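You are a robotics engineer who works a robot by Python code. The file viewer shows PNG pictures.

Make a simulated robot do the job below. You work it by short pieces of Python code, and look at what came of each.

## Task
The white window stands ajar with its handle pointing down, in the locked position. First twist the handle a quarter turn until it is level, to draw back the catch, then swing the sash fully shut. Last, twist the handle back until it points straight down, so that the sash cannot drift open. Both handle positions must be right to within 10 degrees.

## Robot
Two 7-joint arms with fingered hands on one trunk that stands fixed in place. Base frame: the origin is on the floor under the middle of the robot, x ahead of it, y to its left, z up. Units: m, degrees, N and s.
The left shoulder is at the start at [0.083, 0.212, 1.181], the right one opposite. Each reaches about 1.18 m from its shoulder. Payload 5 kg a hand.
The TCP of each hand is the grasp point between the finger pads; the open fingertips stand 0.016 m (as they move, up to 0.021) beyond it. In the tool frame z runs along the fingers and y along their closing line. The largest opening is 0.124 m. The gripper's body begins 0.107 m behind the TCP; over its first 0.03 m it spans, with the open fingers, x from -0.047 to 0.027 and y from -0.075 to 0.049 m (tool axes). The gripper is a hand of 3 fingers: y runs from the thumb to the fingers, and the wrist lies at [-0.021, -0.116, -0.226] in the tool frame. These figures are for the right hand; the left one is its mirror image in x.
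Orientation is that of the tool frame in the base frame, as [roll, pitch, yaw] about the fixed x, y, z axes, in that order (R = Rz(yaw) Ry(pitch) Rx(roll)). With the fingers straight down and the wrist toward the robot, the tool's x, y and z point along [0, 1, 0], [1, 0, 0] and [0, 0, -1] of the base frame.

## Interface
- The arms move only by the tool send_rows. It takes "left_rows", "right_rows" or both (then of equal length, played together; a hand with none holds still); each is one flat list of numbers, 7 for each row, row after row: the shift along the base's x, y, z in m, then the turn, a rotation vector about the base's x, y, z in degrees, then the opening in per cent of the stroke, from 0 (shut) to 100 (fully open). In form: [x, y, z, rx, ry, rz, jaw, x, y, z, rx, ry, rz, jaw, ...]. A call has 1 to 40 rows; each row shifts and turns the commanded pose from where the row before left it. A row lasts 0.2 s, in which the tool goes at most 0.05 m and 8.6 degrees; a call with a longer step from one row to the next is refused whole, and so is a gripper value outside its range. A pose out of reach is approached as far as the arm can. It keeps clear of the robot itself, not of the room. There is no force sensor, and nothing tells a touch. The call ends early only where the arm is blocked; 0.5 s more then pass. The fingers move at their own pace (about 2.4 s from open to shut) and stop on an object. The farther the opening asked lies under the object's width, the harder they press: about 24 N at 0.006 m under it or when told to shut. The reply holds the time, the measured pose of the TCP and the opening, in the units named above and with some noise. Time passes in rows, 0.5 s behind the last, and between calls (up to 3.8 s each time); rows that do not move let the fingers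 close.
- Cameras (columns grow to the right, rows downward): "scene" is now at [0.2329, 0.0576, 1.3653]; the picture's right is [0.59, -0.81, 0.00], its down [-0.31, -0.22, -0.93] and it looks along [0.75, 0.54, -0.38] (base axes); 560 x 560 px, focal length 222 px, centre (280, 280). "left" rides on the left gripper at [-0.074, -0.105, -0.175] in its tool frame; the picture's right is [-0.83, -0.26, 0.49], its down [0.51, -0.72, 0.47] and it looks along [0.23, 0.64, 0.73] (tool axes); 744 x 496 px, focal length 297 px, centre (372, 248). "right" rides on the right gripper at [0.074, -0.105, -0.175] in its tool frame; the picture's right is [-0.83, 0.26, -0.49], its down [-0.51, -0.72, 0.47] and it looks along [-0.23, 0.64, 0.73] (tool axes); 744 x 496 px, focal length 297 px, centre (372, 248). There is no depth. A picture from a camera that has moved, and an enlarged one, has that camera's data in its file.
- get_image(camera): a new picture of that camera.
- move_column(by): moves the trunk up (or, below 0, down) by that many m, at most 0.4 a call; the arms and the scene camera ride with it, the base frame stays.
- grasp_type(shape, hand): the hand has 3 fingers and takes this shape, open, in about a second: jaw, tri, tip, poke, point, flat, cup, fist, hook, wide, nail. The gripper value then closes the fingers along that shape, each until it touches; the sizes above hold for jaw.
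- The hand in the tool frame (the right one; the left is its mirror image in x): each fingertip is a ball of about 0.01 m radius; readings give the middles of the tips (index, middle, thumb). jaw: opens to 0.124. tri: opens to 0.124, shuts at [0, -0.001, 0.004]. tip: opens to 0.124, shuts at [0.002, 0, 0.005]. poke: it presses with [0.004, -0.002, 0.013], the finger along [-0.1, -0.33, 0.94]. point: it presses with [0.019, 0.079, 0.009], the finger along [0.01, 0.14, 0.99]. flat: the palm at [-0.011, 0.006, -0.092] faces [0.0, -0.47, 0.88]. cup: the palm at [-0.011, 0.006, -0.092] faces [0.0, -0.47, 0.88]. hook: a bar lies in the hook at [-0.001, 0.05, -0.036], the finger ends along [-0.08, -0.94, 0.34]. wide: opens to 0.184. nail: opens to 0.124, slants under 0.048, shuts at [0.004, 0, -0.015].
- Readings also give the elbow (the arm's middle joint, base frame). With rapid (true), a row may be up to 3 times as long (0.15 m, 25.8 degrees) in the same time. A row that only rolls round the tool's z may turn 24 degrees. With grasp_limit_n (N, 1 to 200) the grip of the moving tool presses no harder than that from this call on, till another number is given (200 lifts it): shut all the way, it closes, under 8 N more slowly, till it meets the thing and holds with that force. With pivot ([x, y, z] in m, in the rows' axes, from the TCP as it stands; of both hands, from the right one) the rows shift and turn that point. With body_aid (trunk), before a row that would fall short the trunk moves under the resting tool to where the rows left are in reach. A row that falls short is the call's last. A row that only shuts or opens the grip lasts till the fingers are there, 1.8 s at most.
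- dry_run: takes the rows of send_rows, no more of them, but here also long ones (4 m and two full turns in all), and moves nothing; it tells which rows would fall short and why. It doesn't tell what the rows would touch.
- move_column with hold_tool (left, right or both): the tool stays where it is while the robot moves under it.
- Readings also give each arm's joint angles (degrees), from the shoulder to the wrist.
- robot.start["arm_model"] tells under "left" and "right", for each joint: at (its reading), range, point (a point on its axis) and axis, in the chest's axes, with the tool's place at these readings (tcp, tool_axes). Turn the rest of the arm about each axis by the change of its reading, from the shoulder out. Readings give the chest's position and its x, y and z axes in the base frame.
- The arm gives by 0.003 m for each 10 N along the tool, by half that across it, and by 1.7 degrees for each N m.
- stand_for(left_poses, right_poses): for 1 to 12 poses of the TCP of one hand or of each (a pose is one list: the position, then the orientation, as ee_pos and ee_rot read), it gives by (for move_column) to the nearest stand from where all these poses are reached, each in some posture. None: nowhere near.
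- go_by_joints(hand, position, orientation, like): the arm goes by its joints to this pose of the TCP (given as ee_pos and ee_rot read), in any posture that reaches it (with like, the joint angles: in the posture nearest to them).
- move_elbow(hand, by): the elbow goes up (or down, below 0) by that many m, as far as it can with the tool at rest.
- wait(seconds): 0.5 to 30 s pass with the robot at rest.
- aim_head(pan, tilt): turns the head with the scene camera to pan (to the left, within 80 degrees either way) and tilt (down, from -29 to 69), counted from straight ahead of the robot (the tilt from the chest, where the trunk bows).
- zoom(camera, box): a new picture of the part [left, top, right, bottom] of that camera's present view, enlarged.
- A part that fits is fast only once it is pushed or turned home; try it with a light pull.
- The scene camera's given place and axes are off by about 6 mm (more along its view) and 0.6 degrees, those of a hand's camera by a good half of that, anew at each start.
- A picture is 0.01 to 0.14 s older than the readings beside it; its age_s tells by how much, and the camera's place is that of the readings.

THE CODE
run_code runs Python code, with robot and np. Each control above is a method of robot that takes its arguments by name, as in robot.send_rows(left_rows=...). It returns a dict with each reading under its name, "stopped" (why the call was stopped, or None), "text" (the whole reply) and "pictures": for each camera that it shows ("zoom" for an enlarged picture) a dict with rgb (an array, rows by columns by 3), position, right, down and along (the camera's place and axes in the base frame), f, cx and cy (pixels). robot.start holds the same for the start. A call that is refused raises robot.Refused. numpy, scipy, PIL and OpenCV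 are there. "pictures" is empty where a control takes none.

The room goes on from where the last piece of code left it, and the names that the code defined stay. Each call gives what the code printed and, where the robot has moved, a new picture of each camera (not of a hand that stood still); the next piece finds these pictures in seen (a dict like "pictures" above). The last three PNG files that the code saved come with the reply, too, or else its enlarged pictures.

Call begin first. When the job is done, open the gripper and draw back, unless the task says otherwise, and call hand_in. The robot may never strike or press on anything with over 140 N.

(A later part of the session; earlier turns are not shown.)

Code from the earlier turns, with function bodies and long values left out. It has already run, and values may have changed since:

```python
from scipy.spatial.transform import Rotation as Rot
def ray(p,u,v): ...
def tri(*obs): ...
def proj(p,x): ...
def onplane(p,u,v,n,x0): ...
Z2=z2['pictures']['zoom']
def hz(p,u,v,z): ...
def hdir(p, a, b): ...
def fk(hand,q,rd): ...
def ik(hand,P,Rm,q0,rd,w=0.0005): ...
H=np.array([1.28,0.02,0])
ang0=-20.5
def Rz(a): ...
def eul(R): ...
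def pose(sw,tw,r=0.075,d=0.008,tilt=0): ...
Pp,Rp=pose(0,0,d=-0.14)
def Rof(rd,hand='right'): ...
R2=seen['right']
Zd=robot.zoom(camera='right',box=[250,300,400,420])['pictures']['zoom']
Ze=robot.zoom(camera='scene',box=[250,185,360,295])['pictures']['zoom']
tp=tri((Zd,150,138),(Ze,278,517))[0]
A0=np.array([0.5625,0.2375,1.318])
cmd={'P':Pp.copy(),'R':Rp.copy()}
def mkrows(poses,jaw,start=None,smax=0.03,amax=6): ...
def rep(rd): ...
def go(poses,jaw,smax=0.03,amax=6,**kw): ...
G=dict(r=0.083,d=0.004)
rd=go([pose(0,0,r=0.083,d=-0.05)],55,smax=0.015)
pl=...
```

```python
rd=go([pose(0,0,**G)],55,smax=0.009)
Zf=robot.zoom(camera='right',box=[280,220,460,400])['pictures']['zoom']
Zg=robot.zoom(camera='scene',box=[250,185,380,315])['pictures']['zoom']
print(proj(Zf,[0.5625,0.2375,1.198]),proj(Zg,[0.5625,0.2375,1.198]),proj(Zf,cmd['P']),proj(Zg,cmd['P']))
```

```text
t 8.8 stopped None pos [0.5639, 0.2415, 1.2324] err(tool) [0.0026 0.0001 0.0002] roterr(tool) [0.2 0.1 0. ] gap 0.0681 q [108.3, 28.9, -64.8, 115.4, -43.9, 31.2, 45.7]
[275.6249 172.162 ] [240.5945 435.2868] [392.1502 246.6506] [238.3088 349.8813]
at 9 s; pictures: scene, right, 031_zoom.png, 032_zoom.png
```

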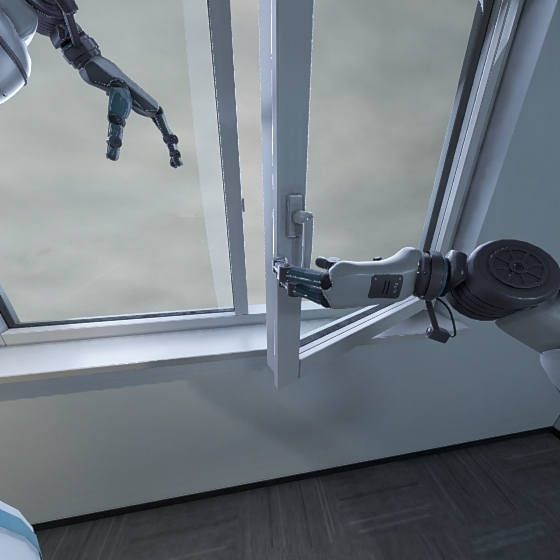

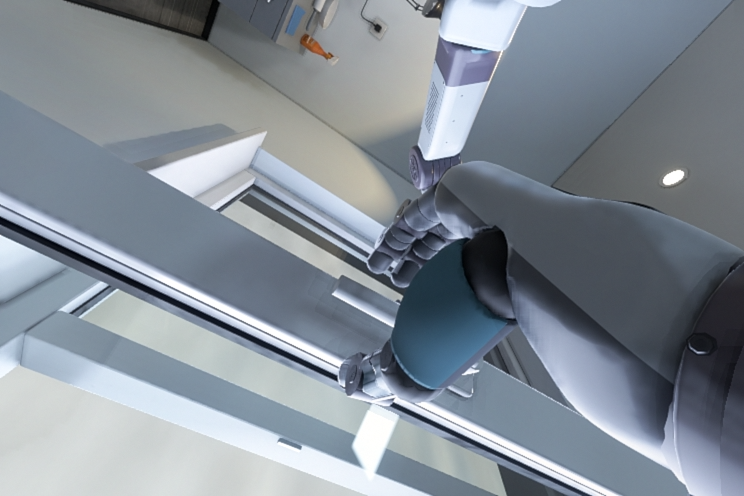

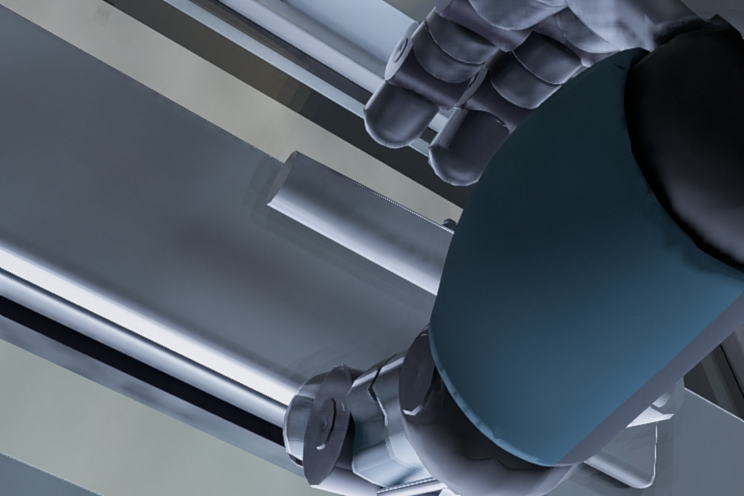

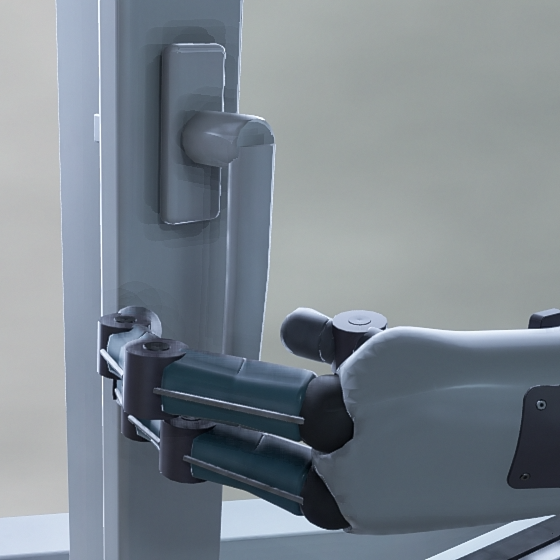

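```python
hold=lambda n:[(cmd['P'].copy(),cmd['R'].copy())]*n
rd=go(hold(3),0)
print(rd['right_fingertips'])
Zf=robot.zoom(camera='right',box=[280,220,460,400])['pictures']['zoom']
Zg=robot.zoom(camera='scene',box=[250,185,380,315])['pictures']['zoom']
```

```text
t 11.9 stopped None pos [0.5654, 0.2402, 1.2321] err(tool) [ 0.0029 -0.0018 -0.0005] roterr(tool) [0.2 0.  0.2] gap 0.0027 q [108.2, 29.0, -64.7, 115.3, -43.8, 31.4, 45.6]
[[0.0081, 0.007, 0.0027], [-0.0149, 0.003, 0.0009], [-0.0012, -0.0078, 0.0017]]
at 12 s; pictures: scene, right, 035_zoom.png, 036_zoom.png
```

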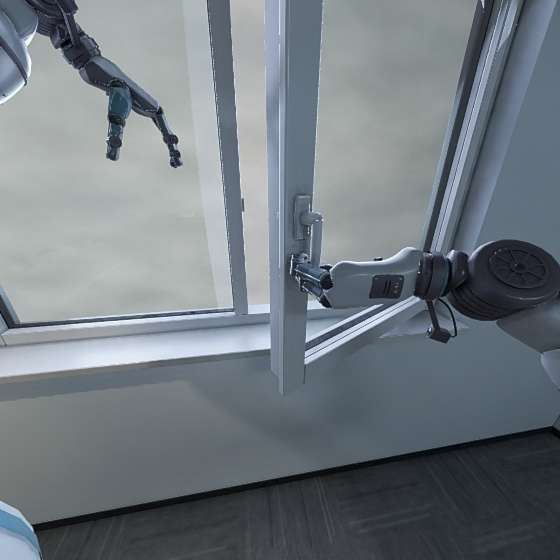

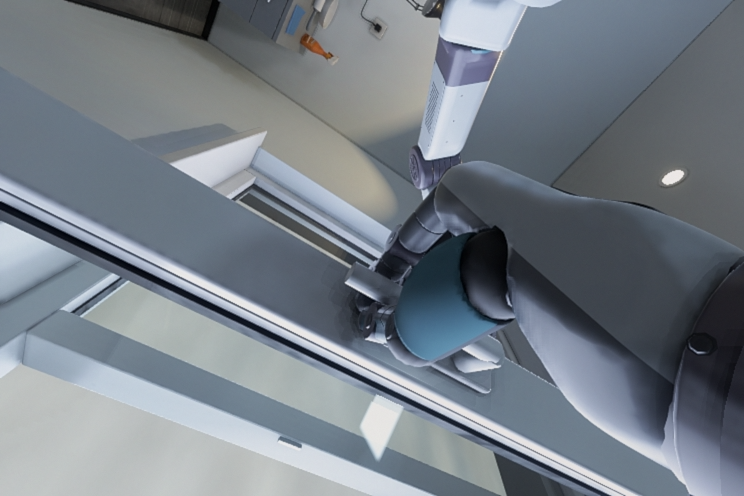

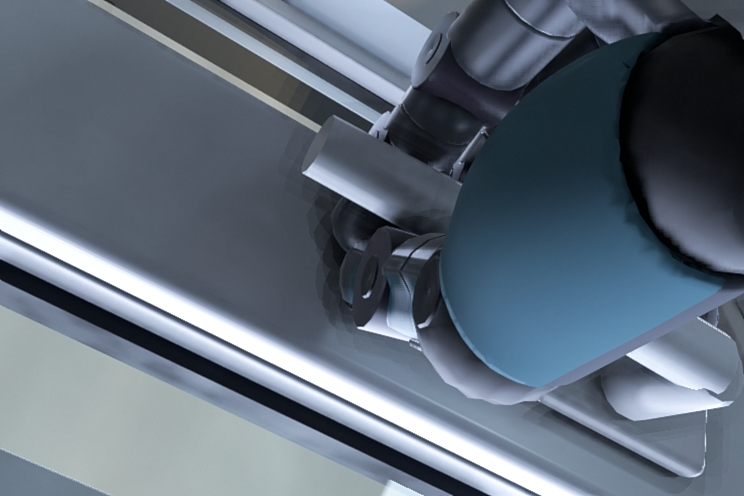

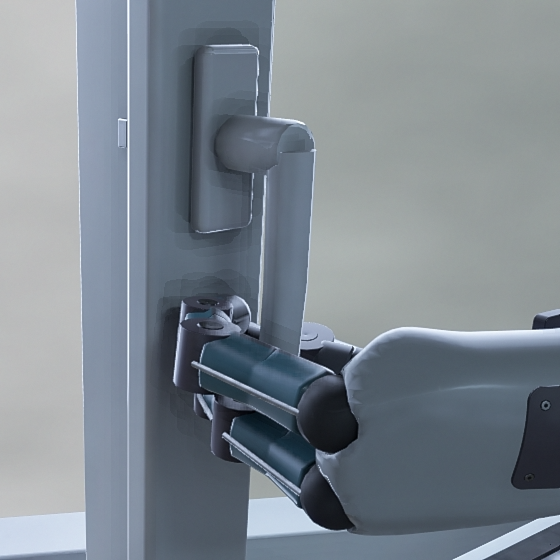

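```python
e1=tri((Zg,291,148),(Zf,728,378));print('elbow',e1)
e2=tri((Zg,250,224),(Zf,703,474));print('rose BR?',e2)
# solve for sash angle from the stile's edge seen in the scene camera
def sashpt(sw,p0): return H+Rz(-sw)@(np.array(p0)-H)
for sw in (0,-1,-1.5,-2,-2.5):
    print(sw,proj(Zg,sashpt(sw,A0)),proj(Zf,sashpt(sw,[0.5625,0.2375,1.198])), Rof(rd).T@(sashpt(sw,[0.5625,0.2375,1.232])-rd['right_ee_pos']))
```

```text
elbow (array([0.5556, 0.2145, 1.3217]), array([0.0042, 0.0042]))
rose BR? (array([0.571 , 0.2212, 1.3045]), array([0.0242, 0.0242]))
0 [252.1168 143.637 ] [272.2308 170.3786] [ 0.0001  0.0018 -0.0036]
-1 [277.2721 146.9887] [292.8133 152.2236] [ 0.0001  0.0008 -0.0166]
-1.5 [290.5356 148.716 ] [303.8092 142.7097] [ 0.0001  0.0002 -0.0231]
-2 [304.2754 150.4786] [315.3342 132.8666] [ 0.0001 -0.0004 -0.0296]
-2.5 [318.5063 152.2773] [327.4399 122.6608] [ 0.0001 -0.0011 -0.0361]
at 12 s; pictures: none, as the robot has not moved
```

```python
sw=-1.7
def axis(sw): return sashpt(sw,A0), Rz(ang0-sw)@np.array([0,1.,0])
def twist(total,sw,step=3.5):
    A,z=axis(sw);n=int(np.ceil(abs(total)/step));out=[]
    for k in range(1,n+1):
        Rt=Rot.from_rotvec(-z*np.radians(total*k/n)).as_matrix()
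        out.append((A+Rt@(cmd['P']-A),Rt@cmd['R']))
    return out
rd=go(twist(25,sw),0)
print(rd['right_fingertips'])
Zg=robot.zoom(camera='scene',box=[250,175,390,315])['pictures']['zoom']
```

```text
t 13.9 stopped None pos [0.5795, 0.2351, 1.2421] err(tool) [-0.0075  0.0168 -0.0013] roterr(tool) [-0.1  0.3  1.1] gap 0.0001 q [116.1, 29.7, -67.5, 113.3, -53.3, 39.5, 38.7]
[[0.0106, 0.018, 0.0069], [-0.0148, 0.0014, 0.0012], [0.0032, 0.0029, -0.0023]]
at 14 s; pictures: scene, right, left, 039_zoom.png
```

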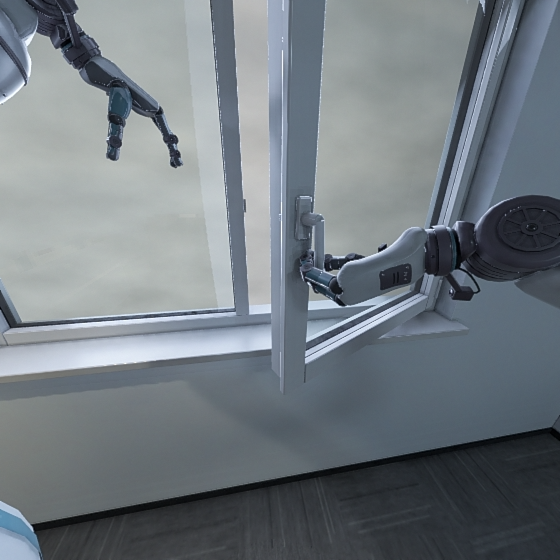

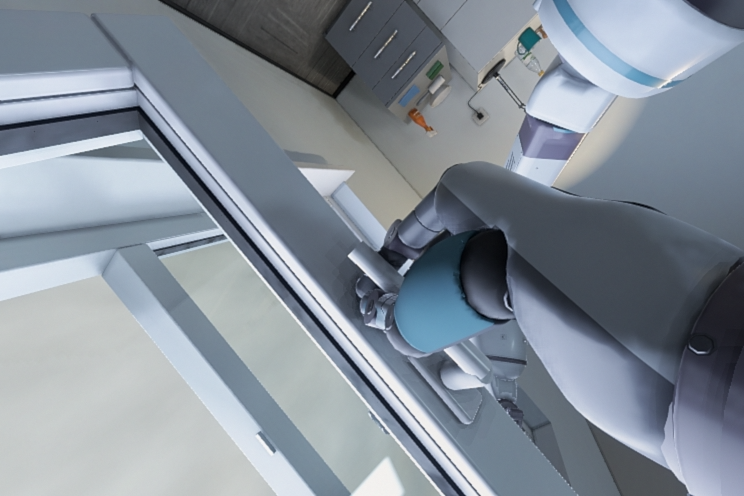

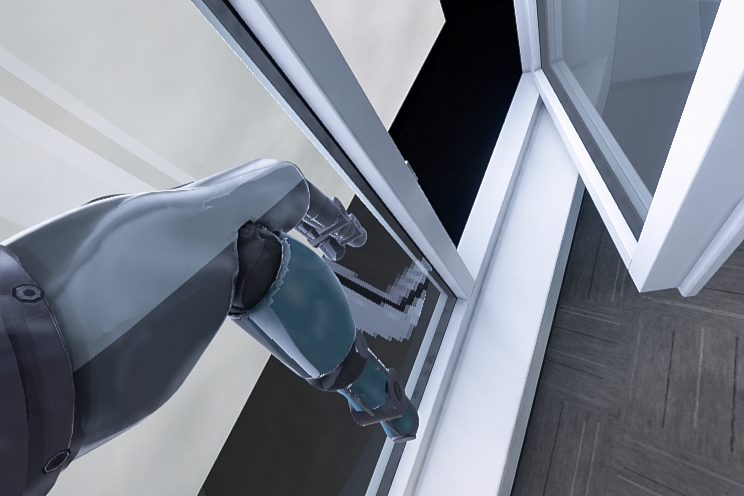

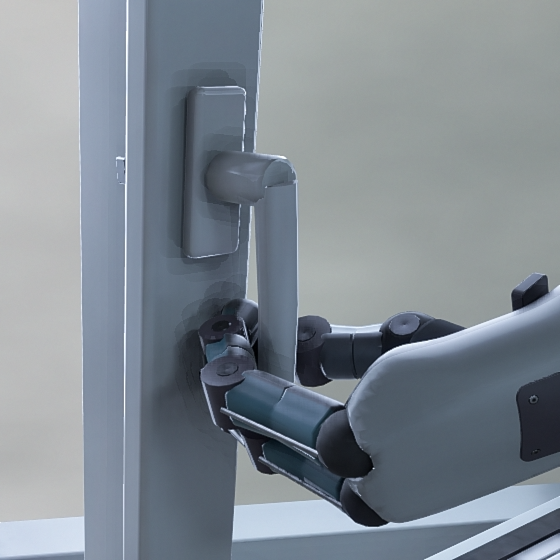

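```python
print(rd['text'])
print('cmd',cmd['P'])
Zload=Zg
rd=go(twist(-25,sw,step=5),0)
print(rd['text'])
Zg=robot.zoom(camera='scene',box=[250,175,390,315])['pictures']['zoom']
```

```text
time: 13.9
left_ee_pos: [0.5232, 0.6544, 1.4321]
left_ee_rot: [179.9, 0.1, 90.1]
left_finger_gap: 0.1237
left_shape: jaw
left_fingertips: [[-0.0098, 0.0709, 0.0039], [0.0165, 0.0709, 0.0051], [-0.0004, -0.0716, 0.0015]]
left_joint angles: [42.6, 111.1, 27.1, 81.8, 108.7, -92.4, 1.8]
left_elbow: [0.078, 0.6501, 1.3688]
right_ee_pos: [0.5795, 0.2351, 1.2421]
right_ee_rot: [-88.9, 66.1, -19.4]
right_finger_gap: 0.0001
right_shape: jaw
right_fingertips: [[0.0106, 0.018, 0.0069], [-0.0148, 0.0014, 0.0012], [0.0032, 0.0029, -0.0023]]
right_joint angles: [116.1, 29.7, -67.5, 113.3, -53.3, 39.5, 38.7]
right_elbow: [0.5152, -0.4192, 1.1508]
right joints allow a turn about the tool's z of: [260.0, -140.0]
trunk travel left (down, up): [-0.371, 0.193]
chest position: [0.0617, 0.0003, 1.1879]
chest axes: [[0.8551, -0.0006, -0.5184], [0.0, 1.0, -0.0012], [0.5184, 0.0011, 0.8551]]
head pan, tilt: [35.9, 22.1]
cmd [0.5972 0.2299 1.2424]
t 15.4 stopped None pos [0.5764, 0.2389, 1.2352] err(tool) [-0.0002 -0.0125  0.0022] roterr(tool) [0.  0.1 0.1] gap 0.0009 q [108.0, 28.5, -63.9, 114.0, -43.6, 32.9, 45.2]
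time: 15.4
left_ee_pos: [0.5313, 0.6506, 1.4309]
left_ee_rot: [-179.8, 0.0, 90.1]
left_finger_gap: 0.1237
left_shape: jaw
left_fingertips: [[-0.0098, 0.0709, 0.0039], [0.0165, 0.0709, 0.0051], [-0.0004, -0.0716, 0.0015]]
left_joint angles: [42.7, 111.1, 27.1, 81.8, 108.7, -92.4, 1.8]
left_elbow: [0.078, 0.6501, 1.3688]
right_ee_pos: [0.5764, 0.2389, 1.2352]
right_ee_rot: [147.5, 89.9, -143.0]
right_finger_gap: 0.0009
right_shape: jaw
right_fingertips: [[0.0062, 0.0091, 0.0049], [-0.0157, -0.0019, 0.0002], [-0.0006, -0.0031, 0.0001]]
right_joint angles: [108.0, 28.5, -63.9, 114.0, -43.6, 32.9, 45.2]
right_elbow: [0.5106, -0.4122, 1.0921]
right joints allow a turn about the tool's z of: [230.0, -170.0]
trunk travel left (down, up): [-0.371, 0.193]
chest position: [0.0685, -0.0014, 1.1875]
chest axes: [[0.8517, 0.0004, -0.524], [0.0, 1.0, 0.0009], [0.524, -0.0007, 0.8517]]
head pan, tilt: [35.9, 22.1]
at 15 s; pictures: scene, right, left, 042_zoom.png
```

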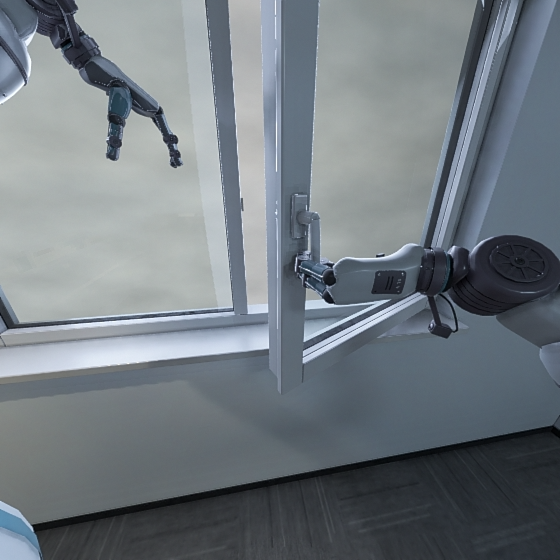

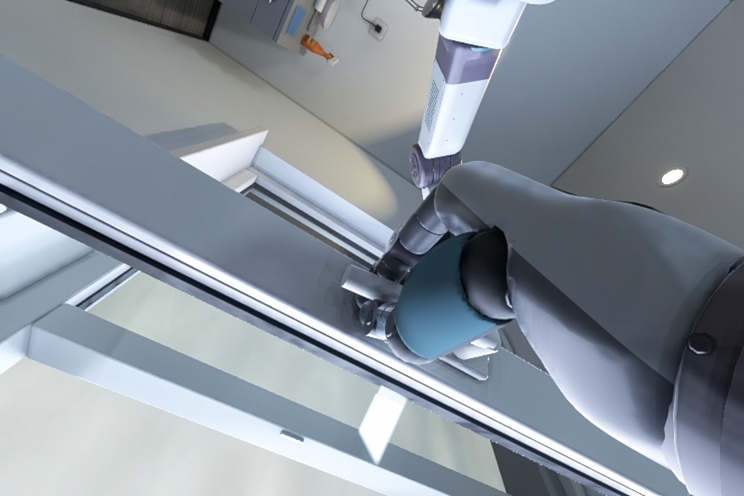

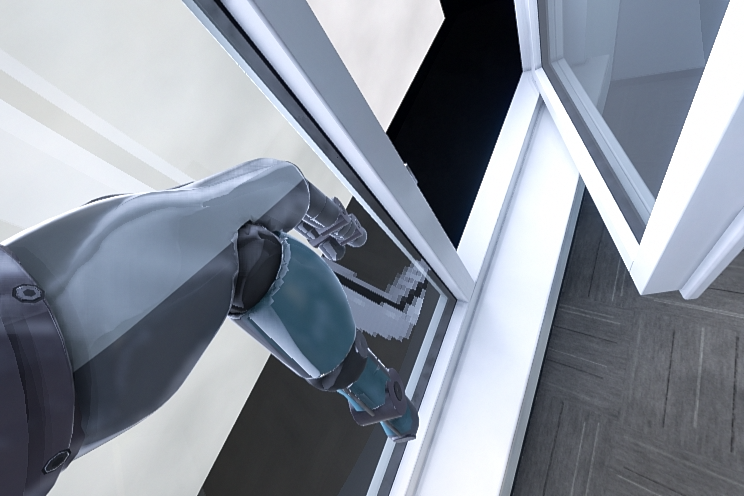

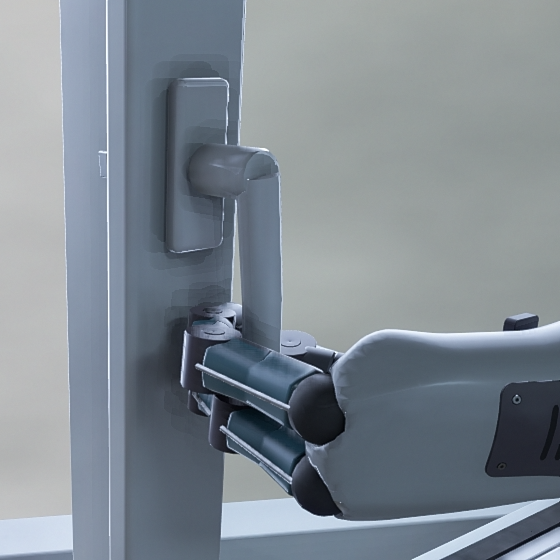

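```python
def leverpt(sw,tw,r):
    A,z=axis(sw);return A+Rot.from_rotvec(-z*np.radians(tw)).apply([0,0,-r])
Rnow=seen['right']
Zf2=robot.zoom(camera='right',box=[280,220,520,400])['pictures']['zoom']
def camof(pos,eu):
    Rm=Rot.from_euler('xyz',eu,degrees=True).as_matrix()
    R0=Rof(rd);p0=np.array(rd['right_ee_pos'])
    c=dict(Rnow);c['position']=np.array(pos)+Rm@R0.T@(np.array(Rnow['position'])-p0)
    for k in('right','down','along'):c[k]=Rm@R0.T@np.array(Rnow[k])
    return c
Cl=camof([0.5795,0.2351,1.2421],[-88.9,66.1,-19.4])
for s in (-1,-1.5,-2,-2.5): print('sw',s,'load elbow',proj(Zload,axis(s)[0]),'now',proj(Zg,axis(s)[0]))
for tw in (0,3,6,9,12,15): print(tw,'load tip',proj(Cl,leverpt(-2,tw,0.12)),proj(Zload,leverpt(-2,tw,0.065)),'now',proj(Zf2,leverpt(-1.3,tw,0.12)),proj(Zg,leverpt(-1.3,tw,0.065)))
print(fk('right',rd['right_joint angles'],rd)[0],rd['right_ee_pos'])
```

```text
sw -1 load elbow [268.6467 180.641 ] now [253.3021 173.9495]
sw -1.5 load elbow [280.9942 182.2968] now [265.654  175.5381]
sw -2 load elbow [293.7793 183.9868] now [278.4529 177.1592]
sw -2.5 load elbow [307.0153 185.7117] now [291.7129 178.8136]
0 load tip [365.2463 233.1197] [281.8107 344.4145] now [227.8508 102.7058] [251.6606 335.4829]
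3 load tip [359.6895 237.4167] [287.6442 342.8315] now [219.7077 123.4138] [257.6971 333.9164]
6 load tip [354.2383 242.2666] [293.4378 340.8606] now [212.4853 145.633 ] [263.6853 331.9613]
9 load tip [348.9151 247.6915] [299.18   338.5114] now [206.2723 169.3615] [269.6131 329.6269]
12 load tip [343.7448 253.7133] [304.8592 335.794 ] now [201.1599 194.5856] [275.4688 326.923 ]
15 load tip [338.7546 260.3528] [310.4645 332.7184] now [197.24   221.2778] [281.2413 323.8598]
[0.5748 0.2386 1.235 ] [0.5764, 0.2389, 1.2352]
at 15 s; pictures: 044_zoom.png
```

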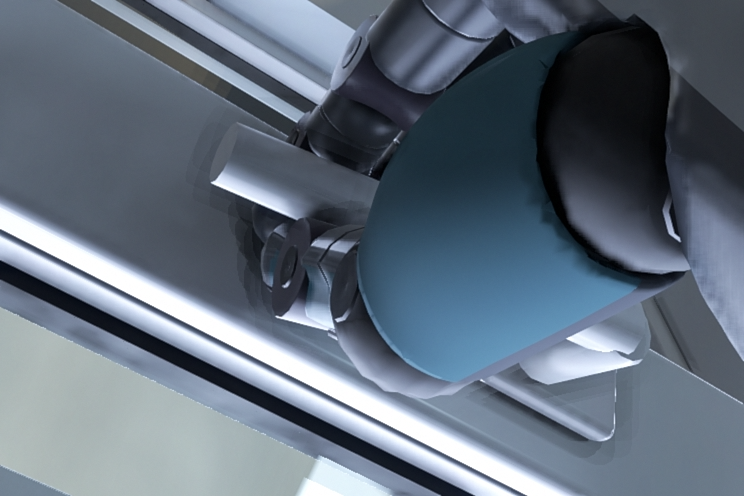

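```python
t_=Rz(ang0-sw)@np.array([1.,0,0])
for k in range(3):
    rd=go([(cmd['P']+t_*0.004,cmd['R'])],0)
    print('   chest',rd['chest position'],rd['chest axes'][0],rd['right_fingertips'])
rd=robot.wait(seconds=1);rep(rd);print('   chest',rd['chest position'],rd['chest axes'][0],rd['right_fingertips'])
```

```text
t 16.0 stopped None pos [0.5768, 0.2389, 1.235] err(tool) [-0.     -0.0089  0.0022] roterr(tool) [-0.1 -0.1  0. ] gap 0.0008 q [107.8, 28.4, -63.7, 113.8, -43.4, 33.3, 44.9]
   chest [0.0685, -0.0006, 1.1876] [0.8522, 0.0003, -0.5232] [[0.007, 0.008, 0.0052], [-0.0157, -0.0019, 0.0002], [-0.0006, -0.0031, 0.0001]]
t 16.4 stopped None pos [0.5762, 0.2382, 1.2344] err(tool) [ 0.0006 -0.0046  0.0012] roterr(tool) [-0.3  0.  -0.1] gap 0.0001 q [107.6, 28.4, -63.5, 113.5, -43.3, 33.6, 44.6]
   chest [0.0668, -0.0008, 1.1883] [0.8528, 0.0002, -0.5222] [[0.0073, 0.0088, 0.0052], [-0.0157, -0.0019, 0.0002], [-0.0006, -0.0031, 0.0001]]
t 17.1 stopped None pos [0.5786, 0.2375, 1.2358] err(tool) [-0.0008 -0.0031  0.0013] roterr(tool) [-0.3 -0.1 -0.1] gap 0.0 q [107.5, 28.5, -63.3, 113.4, -43.2, 33.8, 44.5]
   chest [0.066, -0.0012, 1.1864] [0.8531, 0.0001, -0.5218] [[0.0098, 0.0092, 0.0045], [-0.0151, -0.0012, 0.0009], [0.0011, -0.0008, -0.0002]]
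t 18.1 stopped None pos [0.5778, 0.2356, 1.234] err(tool) [ 0.001  -0.003  -0.0008] roterr(tool) [-0.1 -0.   0. ] gap 0.0 q [107.5, 28.6, -63.4, 113.5, -43.3, 33.5, 44.6]
   chest [0.0661, -0.0011, 1.1864] [0.853, 0.0001, -0.5219] [[0.011, 0.0077, 0.0049], [-0.0151, -0.0012, 0.0009], [0.0011, -0.0014, -0.0008]]
at 18 s; pictures: scene, left
```

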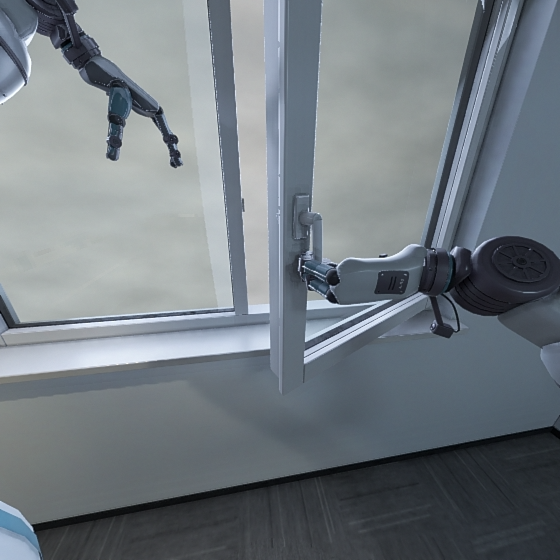

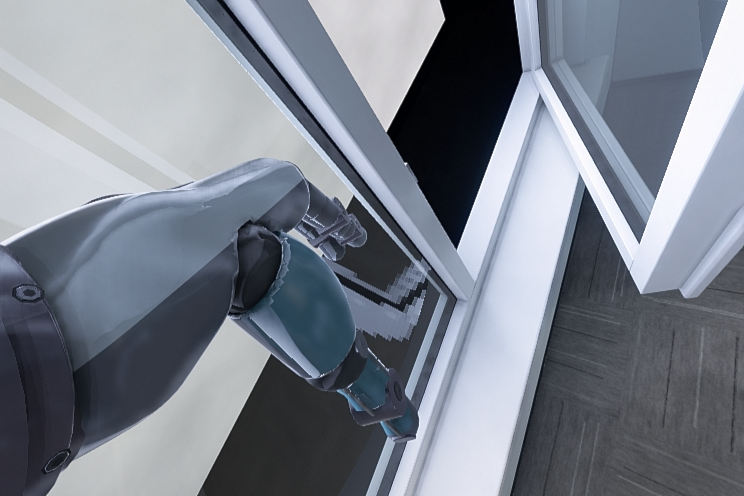

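```python
rd=go(hold(2),80)
Zg=robot.zoom(camera='scene',box=[250,175,390,315])['pictures']['zoom']
Zf=robot.zoom(camera='right',box=[280,220,520,400])['pictures']['zoom']
for s in (-1,-1.5,-2): print('sw',s,proj(Zg,axis(s)[0]),[proj(Zf,leverpt(s,tw,0.12)) for tw in (3,6,9)])
```

```text
t 20.7 stopped None pos [0.5754, 0.2367, 1.2342] err(tool) [ 0.0008 -0.0004 -0.0006] roterr(tool) [ 0.  -0.   0.1] gap 0.0991 q [107.4, 28.6, -63.5, 113.7, -43.3, 33.4, 44.6]
sw -1 [259.5812 176.7485] [array([221.5058, 124.9662]), array([214.556 , 146.5159]), array([208.5921, 169.5065])]
sw -1.5 [271.9314 178.3659] [array([232.5894, 114.8968]), array([225.5752, 136.9249]), array([219.569, 160.448])]
sw -2 [284.7248 180.0165] [array([244.1975, 104.4687]), array([237.1204, 127.0016]), array([231.075 , 151.0873])]
at 21 s; pictures: scene, right, 051_zoom.png, 052_zoom.png
```

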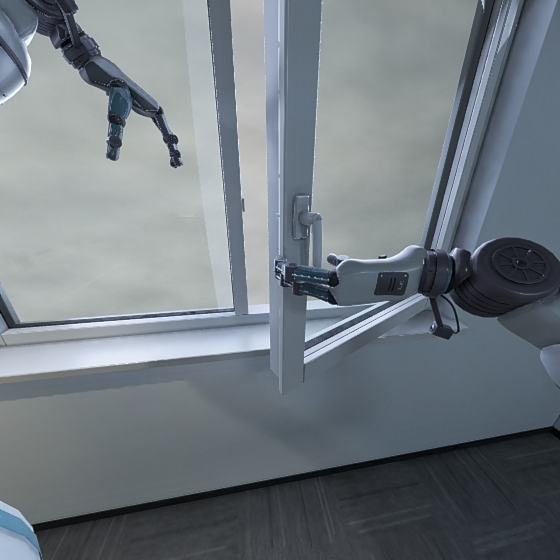

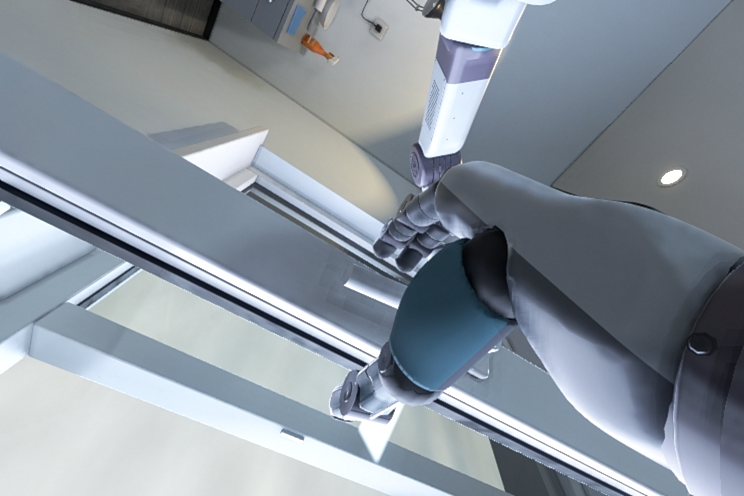

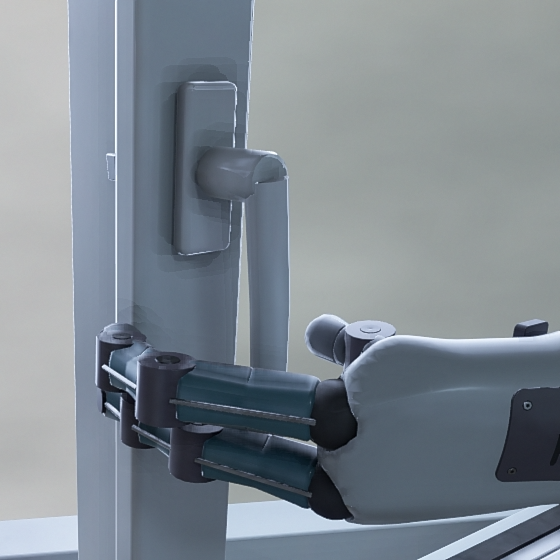

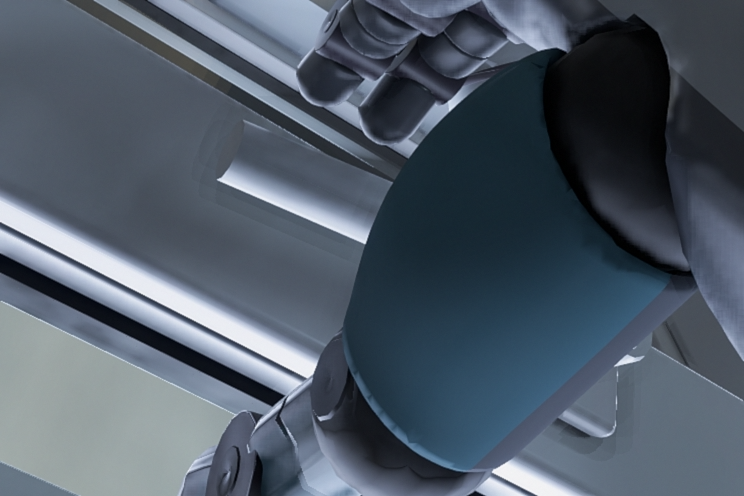

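```python
sw=-1.5;tw=6.3
P1,R1=pose(sw,tw,r=0.088,d=0.010)
rd=go([(P1+R1@[0,0.028,0],R1)],80,smax=0.008)
rd=robot.wait(seconds=0.5);rep(rd);print(rd['chest position'],rd['chest axes'][0])
rd=go(hold(3),0);print(rd['chest position'],rd['chest axes'][0],rd['right_fingertips'])
rd=robot.wait(seconds=1);rep(rd);print(rd['chest position'],rd['chest axes'][0],rd['right_fingertips'])
Zg=robot.zoom(camera='scene',box=[250,175,390,315])['pictures']['zoom']
Zf=robot.zoom(camera='right',box=[280,220,520,400])['pictures']['zoom']
```

```text
t 22.3 stopped None pos [0.5425, 0.2335, 1.2272] err(tool) [ 0.0002  0.0004 -0.0007] roterr(tool) [-0.1  0.1  0. ] gap 0.099 q [109.6, 30.3, -65.4, 118.0, -46.6, 33.3, 44.5]
t 22.8 stopped None pos [0.5425, 0.2334, 1.2273] err(tool) [ 0.0001  0.0004 -0.0008] roterr(tool) [-0.1  0.1  0. ] gap 0.099 q [109.6, 30.3, -65.4, 117.9, -46.5, 33.4, 44.5]
[0.0659, -0.001, 1.1864] [0.8531, 0.0, -0.5217]
t 27.4 stopped None pos [0.5532, 0.2301, 1.2278] err(tool) [ 0.0008 -0.0108 -0.0004] roterr(tool) [0.2 0.  0.2] gap 0.0087 q [109.3, 30.3, -64.9, 117.2, -46.2, 33.9, 44.0]
[0.0688, -0.0016, 1.1882] [0.852, 0.0004, -0.5236] [[0.0092, -0.006, 0.0014], [-0.0145, -0.003, 0.0003], [-0.0015, -0.0293, 0.0027]]
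t 28.4 stopped None pos [0.5532, 0.2301, 1.2278] err(tool) [ 0.0008 -0.0108 -0.0004] roterr(tool) [0.2 0.  0.2] gap 0.0087 q [109.3, 30.3, -64.9, 117.2, -46.2, 33.9, 44.0]
[0.0689, -0.0016, 1.1882] [0.852, 0.0004, -0.5236] [[0.0092, -0.006, 0.0014], [-0.0145, -0.003, 0.0003], [-0.0015, -0.0293, 0.0027]]
at 28 s; pictures: scene, right, left, 058_zoom.png, 059_zoom.png
```

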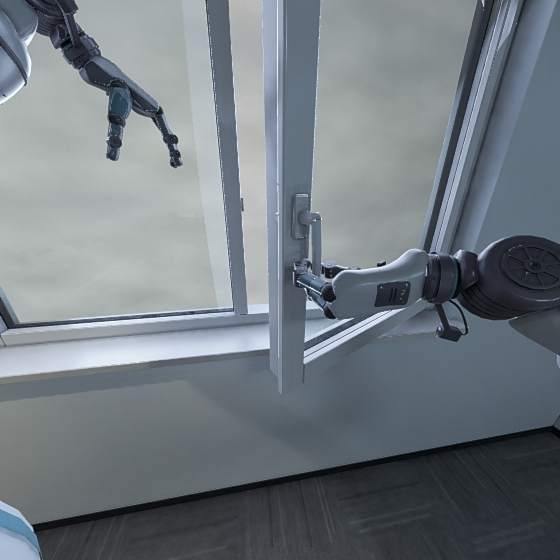

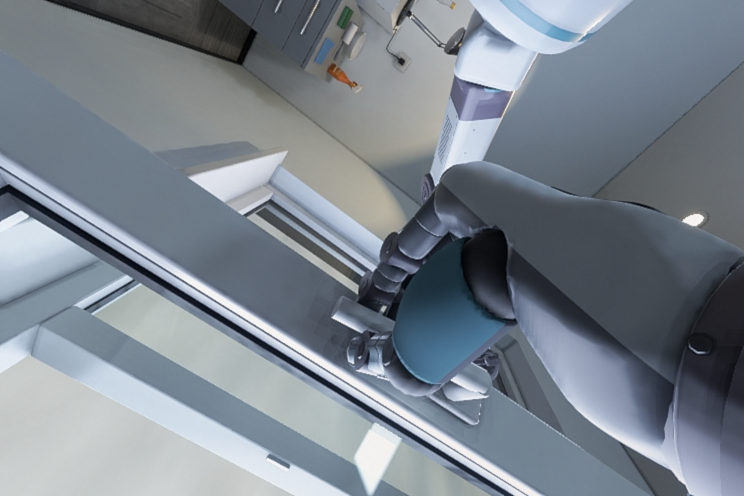

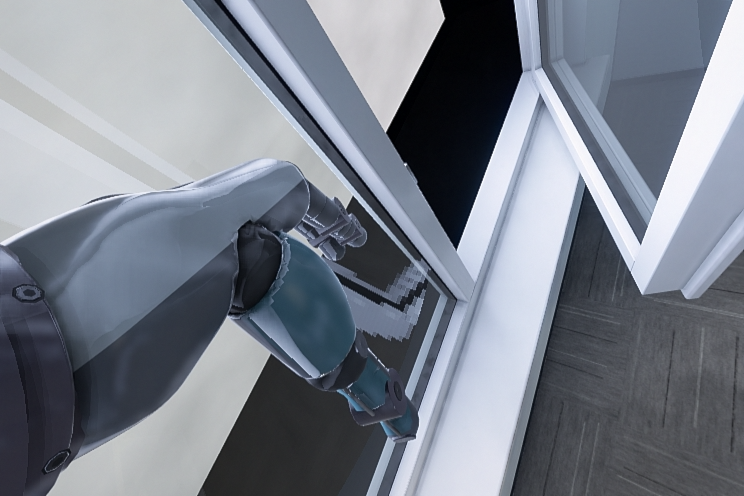

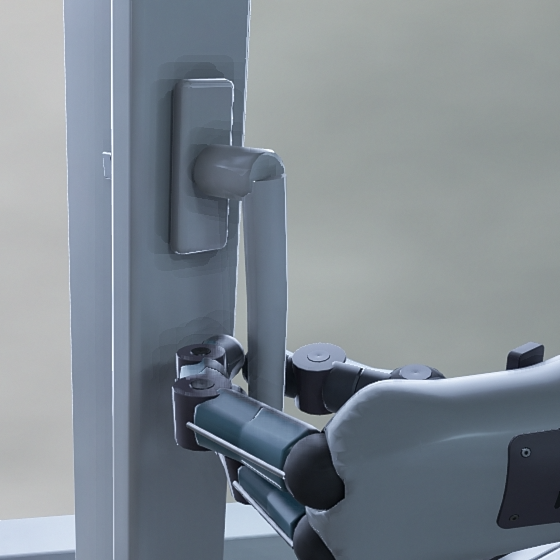

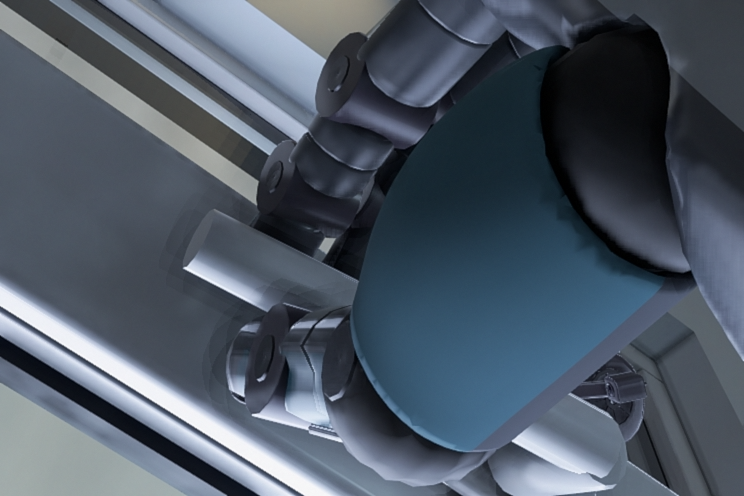

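```python
rd=go(hold(1),50)
G=dict(r=0.095,d=0.022)
rd=go([pose(sw,tw,**G)],50,smax=0.008)
rd=go(hold(2),0);print(rd['right_fingertips'])
def lead(ps,l): return ps[0]+ps[1]@np.array([0,-l,0]),ps[1]
def ang(rd,sw):
    A,z=axis(sw);t=np.cross(z,[0,0,1.]);v=np.array(rd['right_ee_pos'])-A
    return round(np.degrees(np.arctan2(v@t,-v[2])),1),round(np.hypot(v@t,v[2]),4),round(v@z,4)
print(ang(rd,sw))
rd=go([lead(pose(sw,tw,**G),l) for l in (0.005,0.01,0.015)]+[lead(pose(sw,a,**G),0.018) for a in np.arange(8,20.1,3)],0);print(ang(rd,sw),rd['right_fingertips'])
if abs((cmd['R'].T@(np.array(rd['right_ee_pos'])-cmd['P']))[1])<0.023:
    rd=go([lead(pose(sw,a,**G),0.018) for a in np.arange(23,32.1,3)],0);print(ang(rd,sw),rd['right_fingertips'])
Zg=robot.zoom(camera='scene',box=[250,175,390,315])['pictures']['zoom']
```

```text
t 30.5 stopped None pos [0.5432, 0.232, 1.2281] err(tool) [-0.0006 -0.0008 -0.0019] roterr(tool) [0.1 0.2 0. ] gap 0.0663 q [109.6, 30.3, -65.4, 117.9, -46.5, 33.4, 44.5]
t 31.8 stopped None pos [0.5747, 0.2361, 1.2233] err(tool) [ 0.0003 -0.0005  0.0003] roterr(tool) [-0.   0.2  0. ] gap 0.0628 q [108.2, 28.8, -64.1, 113.4, -45.3, 36.9, 41.3]
t 35.1 stopped None pos [0.5746, 0.2363, 1.2233] err(tool) [ 0.0003 -0.0004  0.0004] roterr(tool) [-0.   0.2  0.1] gap 0.0002 q [108.2, 28.8, -64.1, 113.4, -45.3, 36.8, 41.4]
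[[0.0082, 0.0051, 0.0041], [-0.0164, 0.0023, 0.002], [0.0001, -0.0073, 0.0018]]
(np.float64(6.5), np.float64(0.0953), np.float64(0.0224))
t 37.1 stopped None pos [0.5954, 0.2289, 1.2333] err(tool) [-0.0041  0.016   0.0002] roterr(tool) [-0.5  0.4  0.8] gap 0.0002 q [112.4, 28.9, -64.6, 110.3, -49.5, 43.1, 36.8]
(np.float64(21.2), np.float64(0.0909), np.float64(0.0222)) [[0.0123, 0.0138, 0.0062], [-0.0158, 0.0009, 0.0021], [0.0021, 0.0029, -0.0012]]
t 38.4 stopped None pos [0.6143, 0.2231, 1.2435] err(tool) [-0.0039  0.0128  0.0009] roterr(tool) [0.  0.2 0.9] gap 0.0002 q [116.3, 29.1, -65.7, 108.9, -54.6, 46.7, 32.8]
(np.float64(35.3), np.float64(0.0912), np.float64(0.0229)) [[0.0131, 0.0144, 0.0071], [-0.0158, 0.0009, 0.0021], [0.0021, 0.0029, -0.0012]]
at 38 s; pictures: scene, right, left, 066_zoom.png
```

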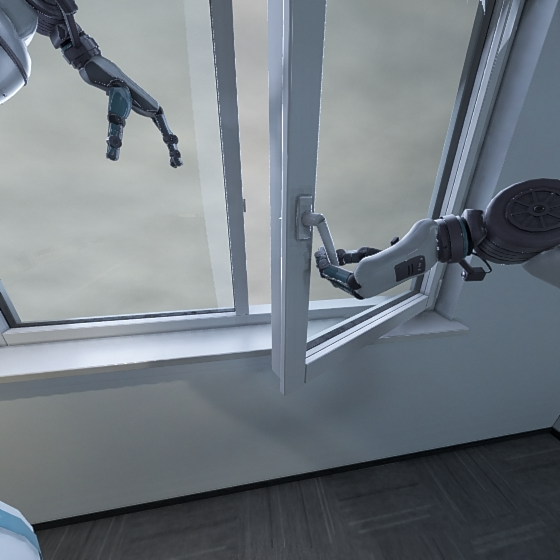

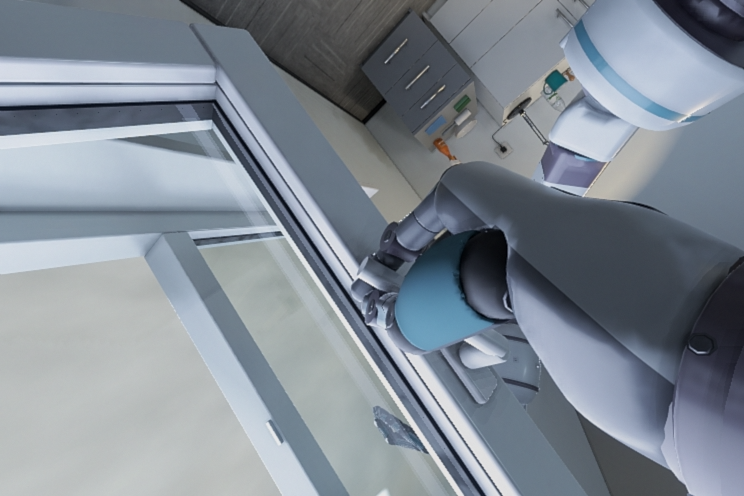

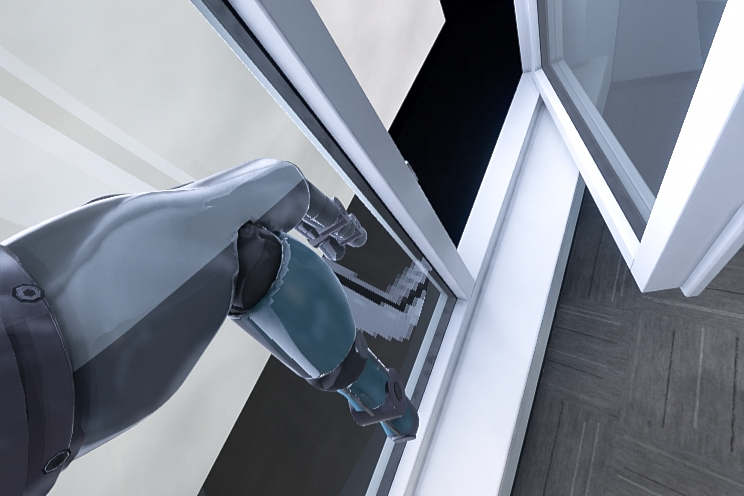

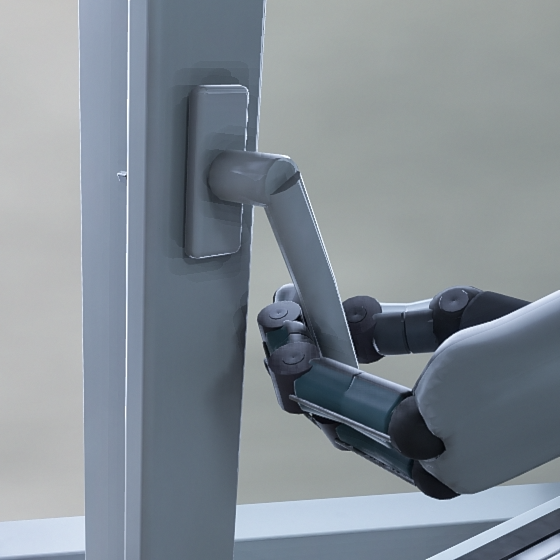

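```python
for a0,a1,l in ((35,47,0.018),(50,62,0.017),(65,77,0.016)):
    rd=go([lead(pose(sw,a,**G),l) for a in np.arange(a0,a1+0.1,3)],0);print(ang(rd,sw),rd['right_fingertips'])
    if np.linalg.norm(np.array(rd['right_ee_pos'])-cmd['P'])>0.022: break
Zg=robot.zoom(camera='scene',box=[260,165,400,305])['pictures']['zoom']
for a in (70,75,80,85,90): print(a,[proj(Zg,leverpt(-1.8,a,r)) for r in (0,0.06,0.12)])
```

```text
t 39.8 stopped None pos [0.6323, 0.2163, 1.2611] err(tool) [-0.0036  0.0106  0.0003] roterr(tool) [0.3 0.3 0.7] gap 0.0002 q [122.3, 29.5, -68.1, 108.3, -60.8, 49.6, 28.2]
(np.float64(51.6), np.float64(0.0917), np.float64(0.0223)) [[0.0131, 0.0144, 0.0071], [-0.0158, 0.0009, 0.0021], [0.0021, 0.0034, -0.0001]]
t 41.1 stopped None pos [0.6432, 0.2128, 1.2804] err(tool) [-0.0037  0.0111  0.0005] roterr(tool) [-0.1  0.2  1. ] gap 0.0002 q [127.1, 29.2, -69.5, 108.0, -67.8, 52.9, 24.1]
(np.float64(65.7), np.float64(0.0914), np.float64(0.0225)) [[0.0121, 0.0134, 0.0079], [-0.0158, 0.0009, 0.0021], [0.0021, 0.0034, -0.0001]]
t 42.6 stopped None pos [0.6505, 0.2114, 1.3022] err(tool) [-0.0031  0.011   0.0016] roterr(tool) [0.4 0.1 1.3] gap 0.0002 q [131.8, 29.2, -71.2, 109.3, -76.4, 54.5, 21.6]
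(np.float64(80.1), np.float64(0.0921), np.float64(0.0236)) [[0.0121, 0.0134, 0.0079], [-0.0158, 0.0009, 0.0021], [0.0021, 0.0034, -0.0001]]
70 [array([242.4256, 215.7935]), array([333.5991, 255.9219]), array([408.2005, 288.7564])]
75 [array([242.4256, 215.7935]), array([337.3119, 243.7233]), array([415.3392, 266.6906])]
80 [array([242.4256, 215.7935]), array([340.3938, 231.2559]), array([421.4703, 244.0523])]
85 [array([242.4256, 215.7935]), array([342.8215, 218.585 ]), array([426.5521, 220.9131])]
90 [array([242.4256, 215.7935]), array([344.5732, 205.7781]), array([430.5406, 197.3491])]
at 43 s; pictures: scene, right, left, 071_zoom.png
```

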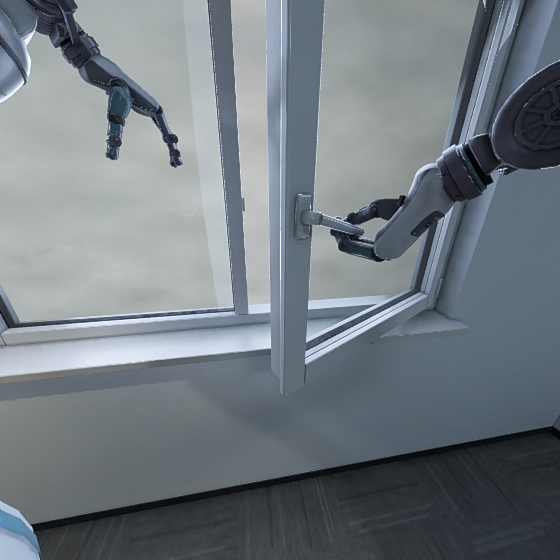

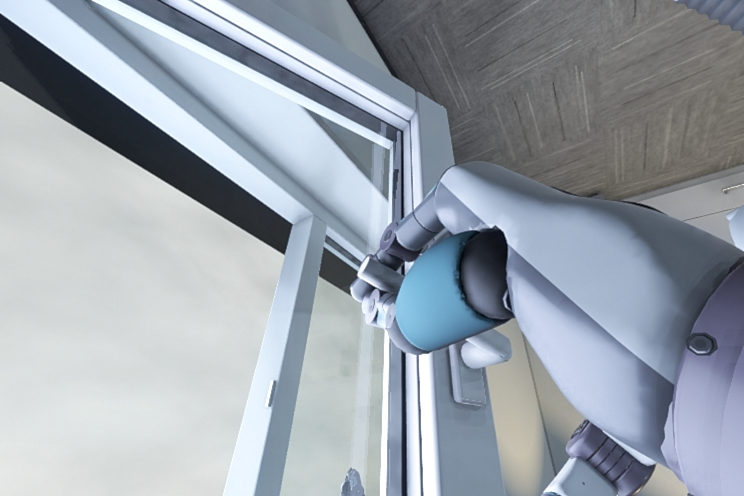

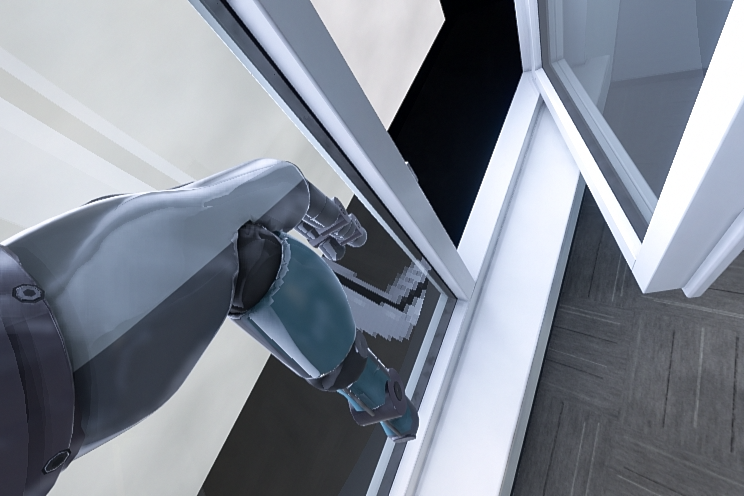

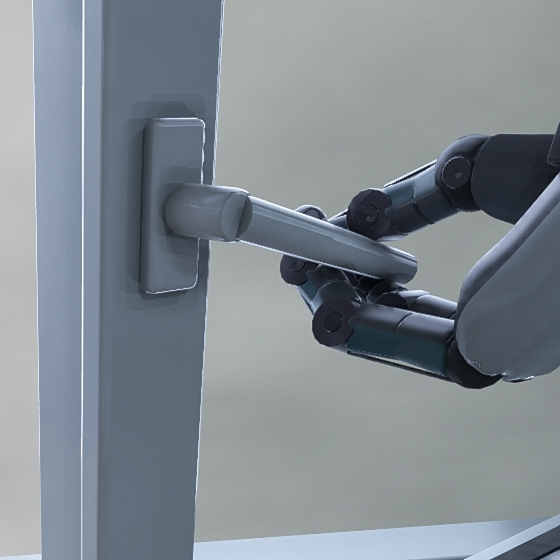

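```python
rd=go([lead(pose(sw,a,**G),0.016) for a in (80,83,86,88,90,92)],0);print(ang(rd,sw),rd['right_fingertips'])
rd=go([lead(pose(sw,91,**G),0.01),lead(pose(sw,90,**G),0.003)],0);print(ang(rd,sw),rd['right_fingertips'])
Zg=robot.zoom(camera='scene',box=[260,165,400,305])['pictures']['zoom']
for a in (80,85,90,95): print(a,[proj(Zg,leverpt(-1.7,a,r)) for r in (0,0.06,0.12)])
```

```text
t 44.3 stopped None pos [0.6528, 0.2119, 1.3264] err(tool) [-0.002   0.0108  0.0028] roterr(tool) [0.2 0.1 1.1] gap 0.0002 q [136.7, 28.9, -73.5, 110.9, -84.6, 55.9, 18.6]
(np.float64(95.2), np.float64(0.0931), np.float64(0.0248)) [[0.0121, 0.0134, 0.0079], [-0.0158, 0.0009, 0.0021], [0.0021, 0.0034, -0.0001]]
t 45.1 stopped None pos [0.6514, 0.2079, 1.323] err(tool) [-0.0023 -0.002  -0.0014] roterr(tool) [ 0.3  0.2 -0.3] gap 0.0002 q [136.0, 29.1, -73.4, 110.9, -84.5, 55.8, 18.6]
(np.float64(93.1), np.float64(0.0928), np.float64(0.0206)) [[0.0074, 0.0095, 0.0065], [-0.0149, -0.0009, 0.0014], [0.0004, 0.0008, -0.0015]]
80 [array([237.0473, 219.608 ]), array([334.9096, 234.633 ]), array([416.0615, 247.0924])]
85 [array([237.0473, 219.608 ]), array([337.2858, 222.0788]), array([421.0469, 224.1435])]
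90 [array([237.0473, 219.608 ]), array([338.9856, 209.3932]), array([424.9353, 200.7806])]
95 [array([237.0473, 219.608 ]), array([339.9896, 196.6461]), array([427.681, 177.086])]
at 45 s; pictures: scene, right, 075_zoom.png
```

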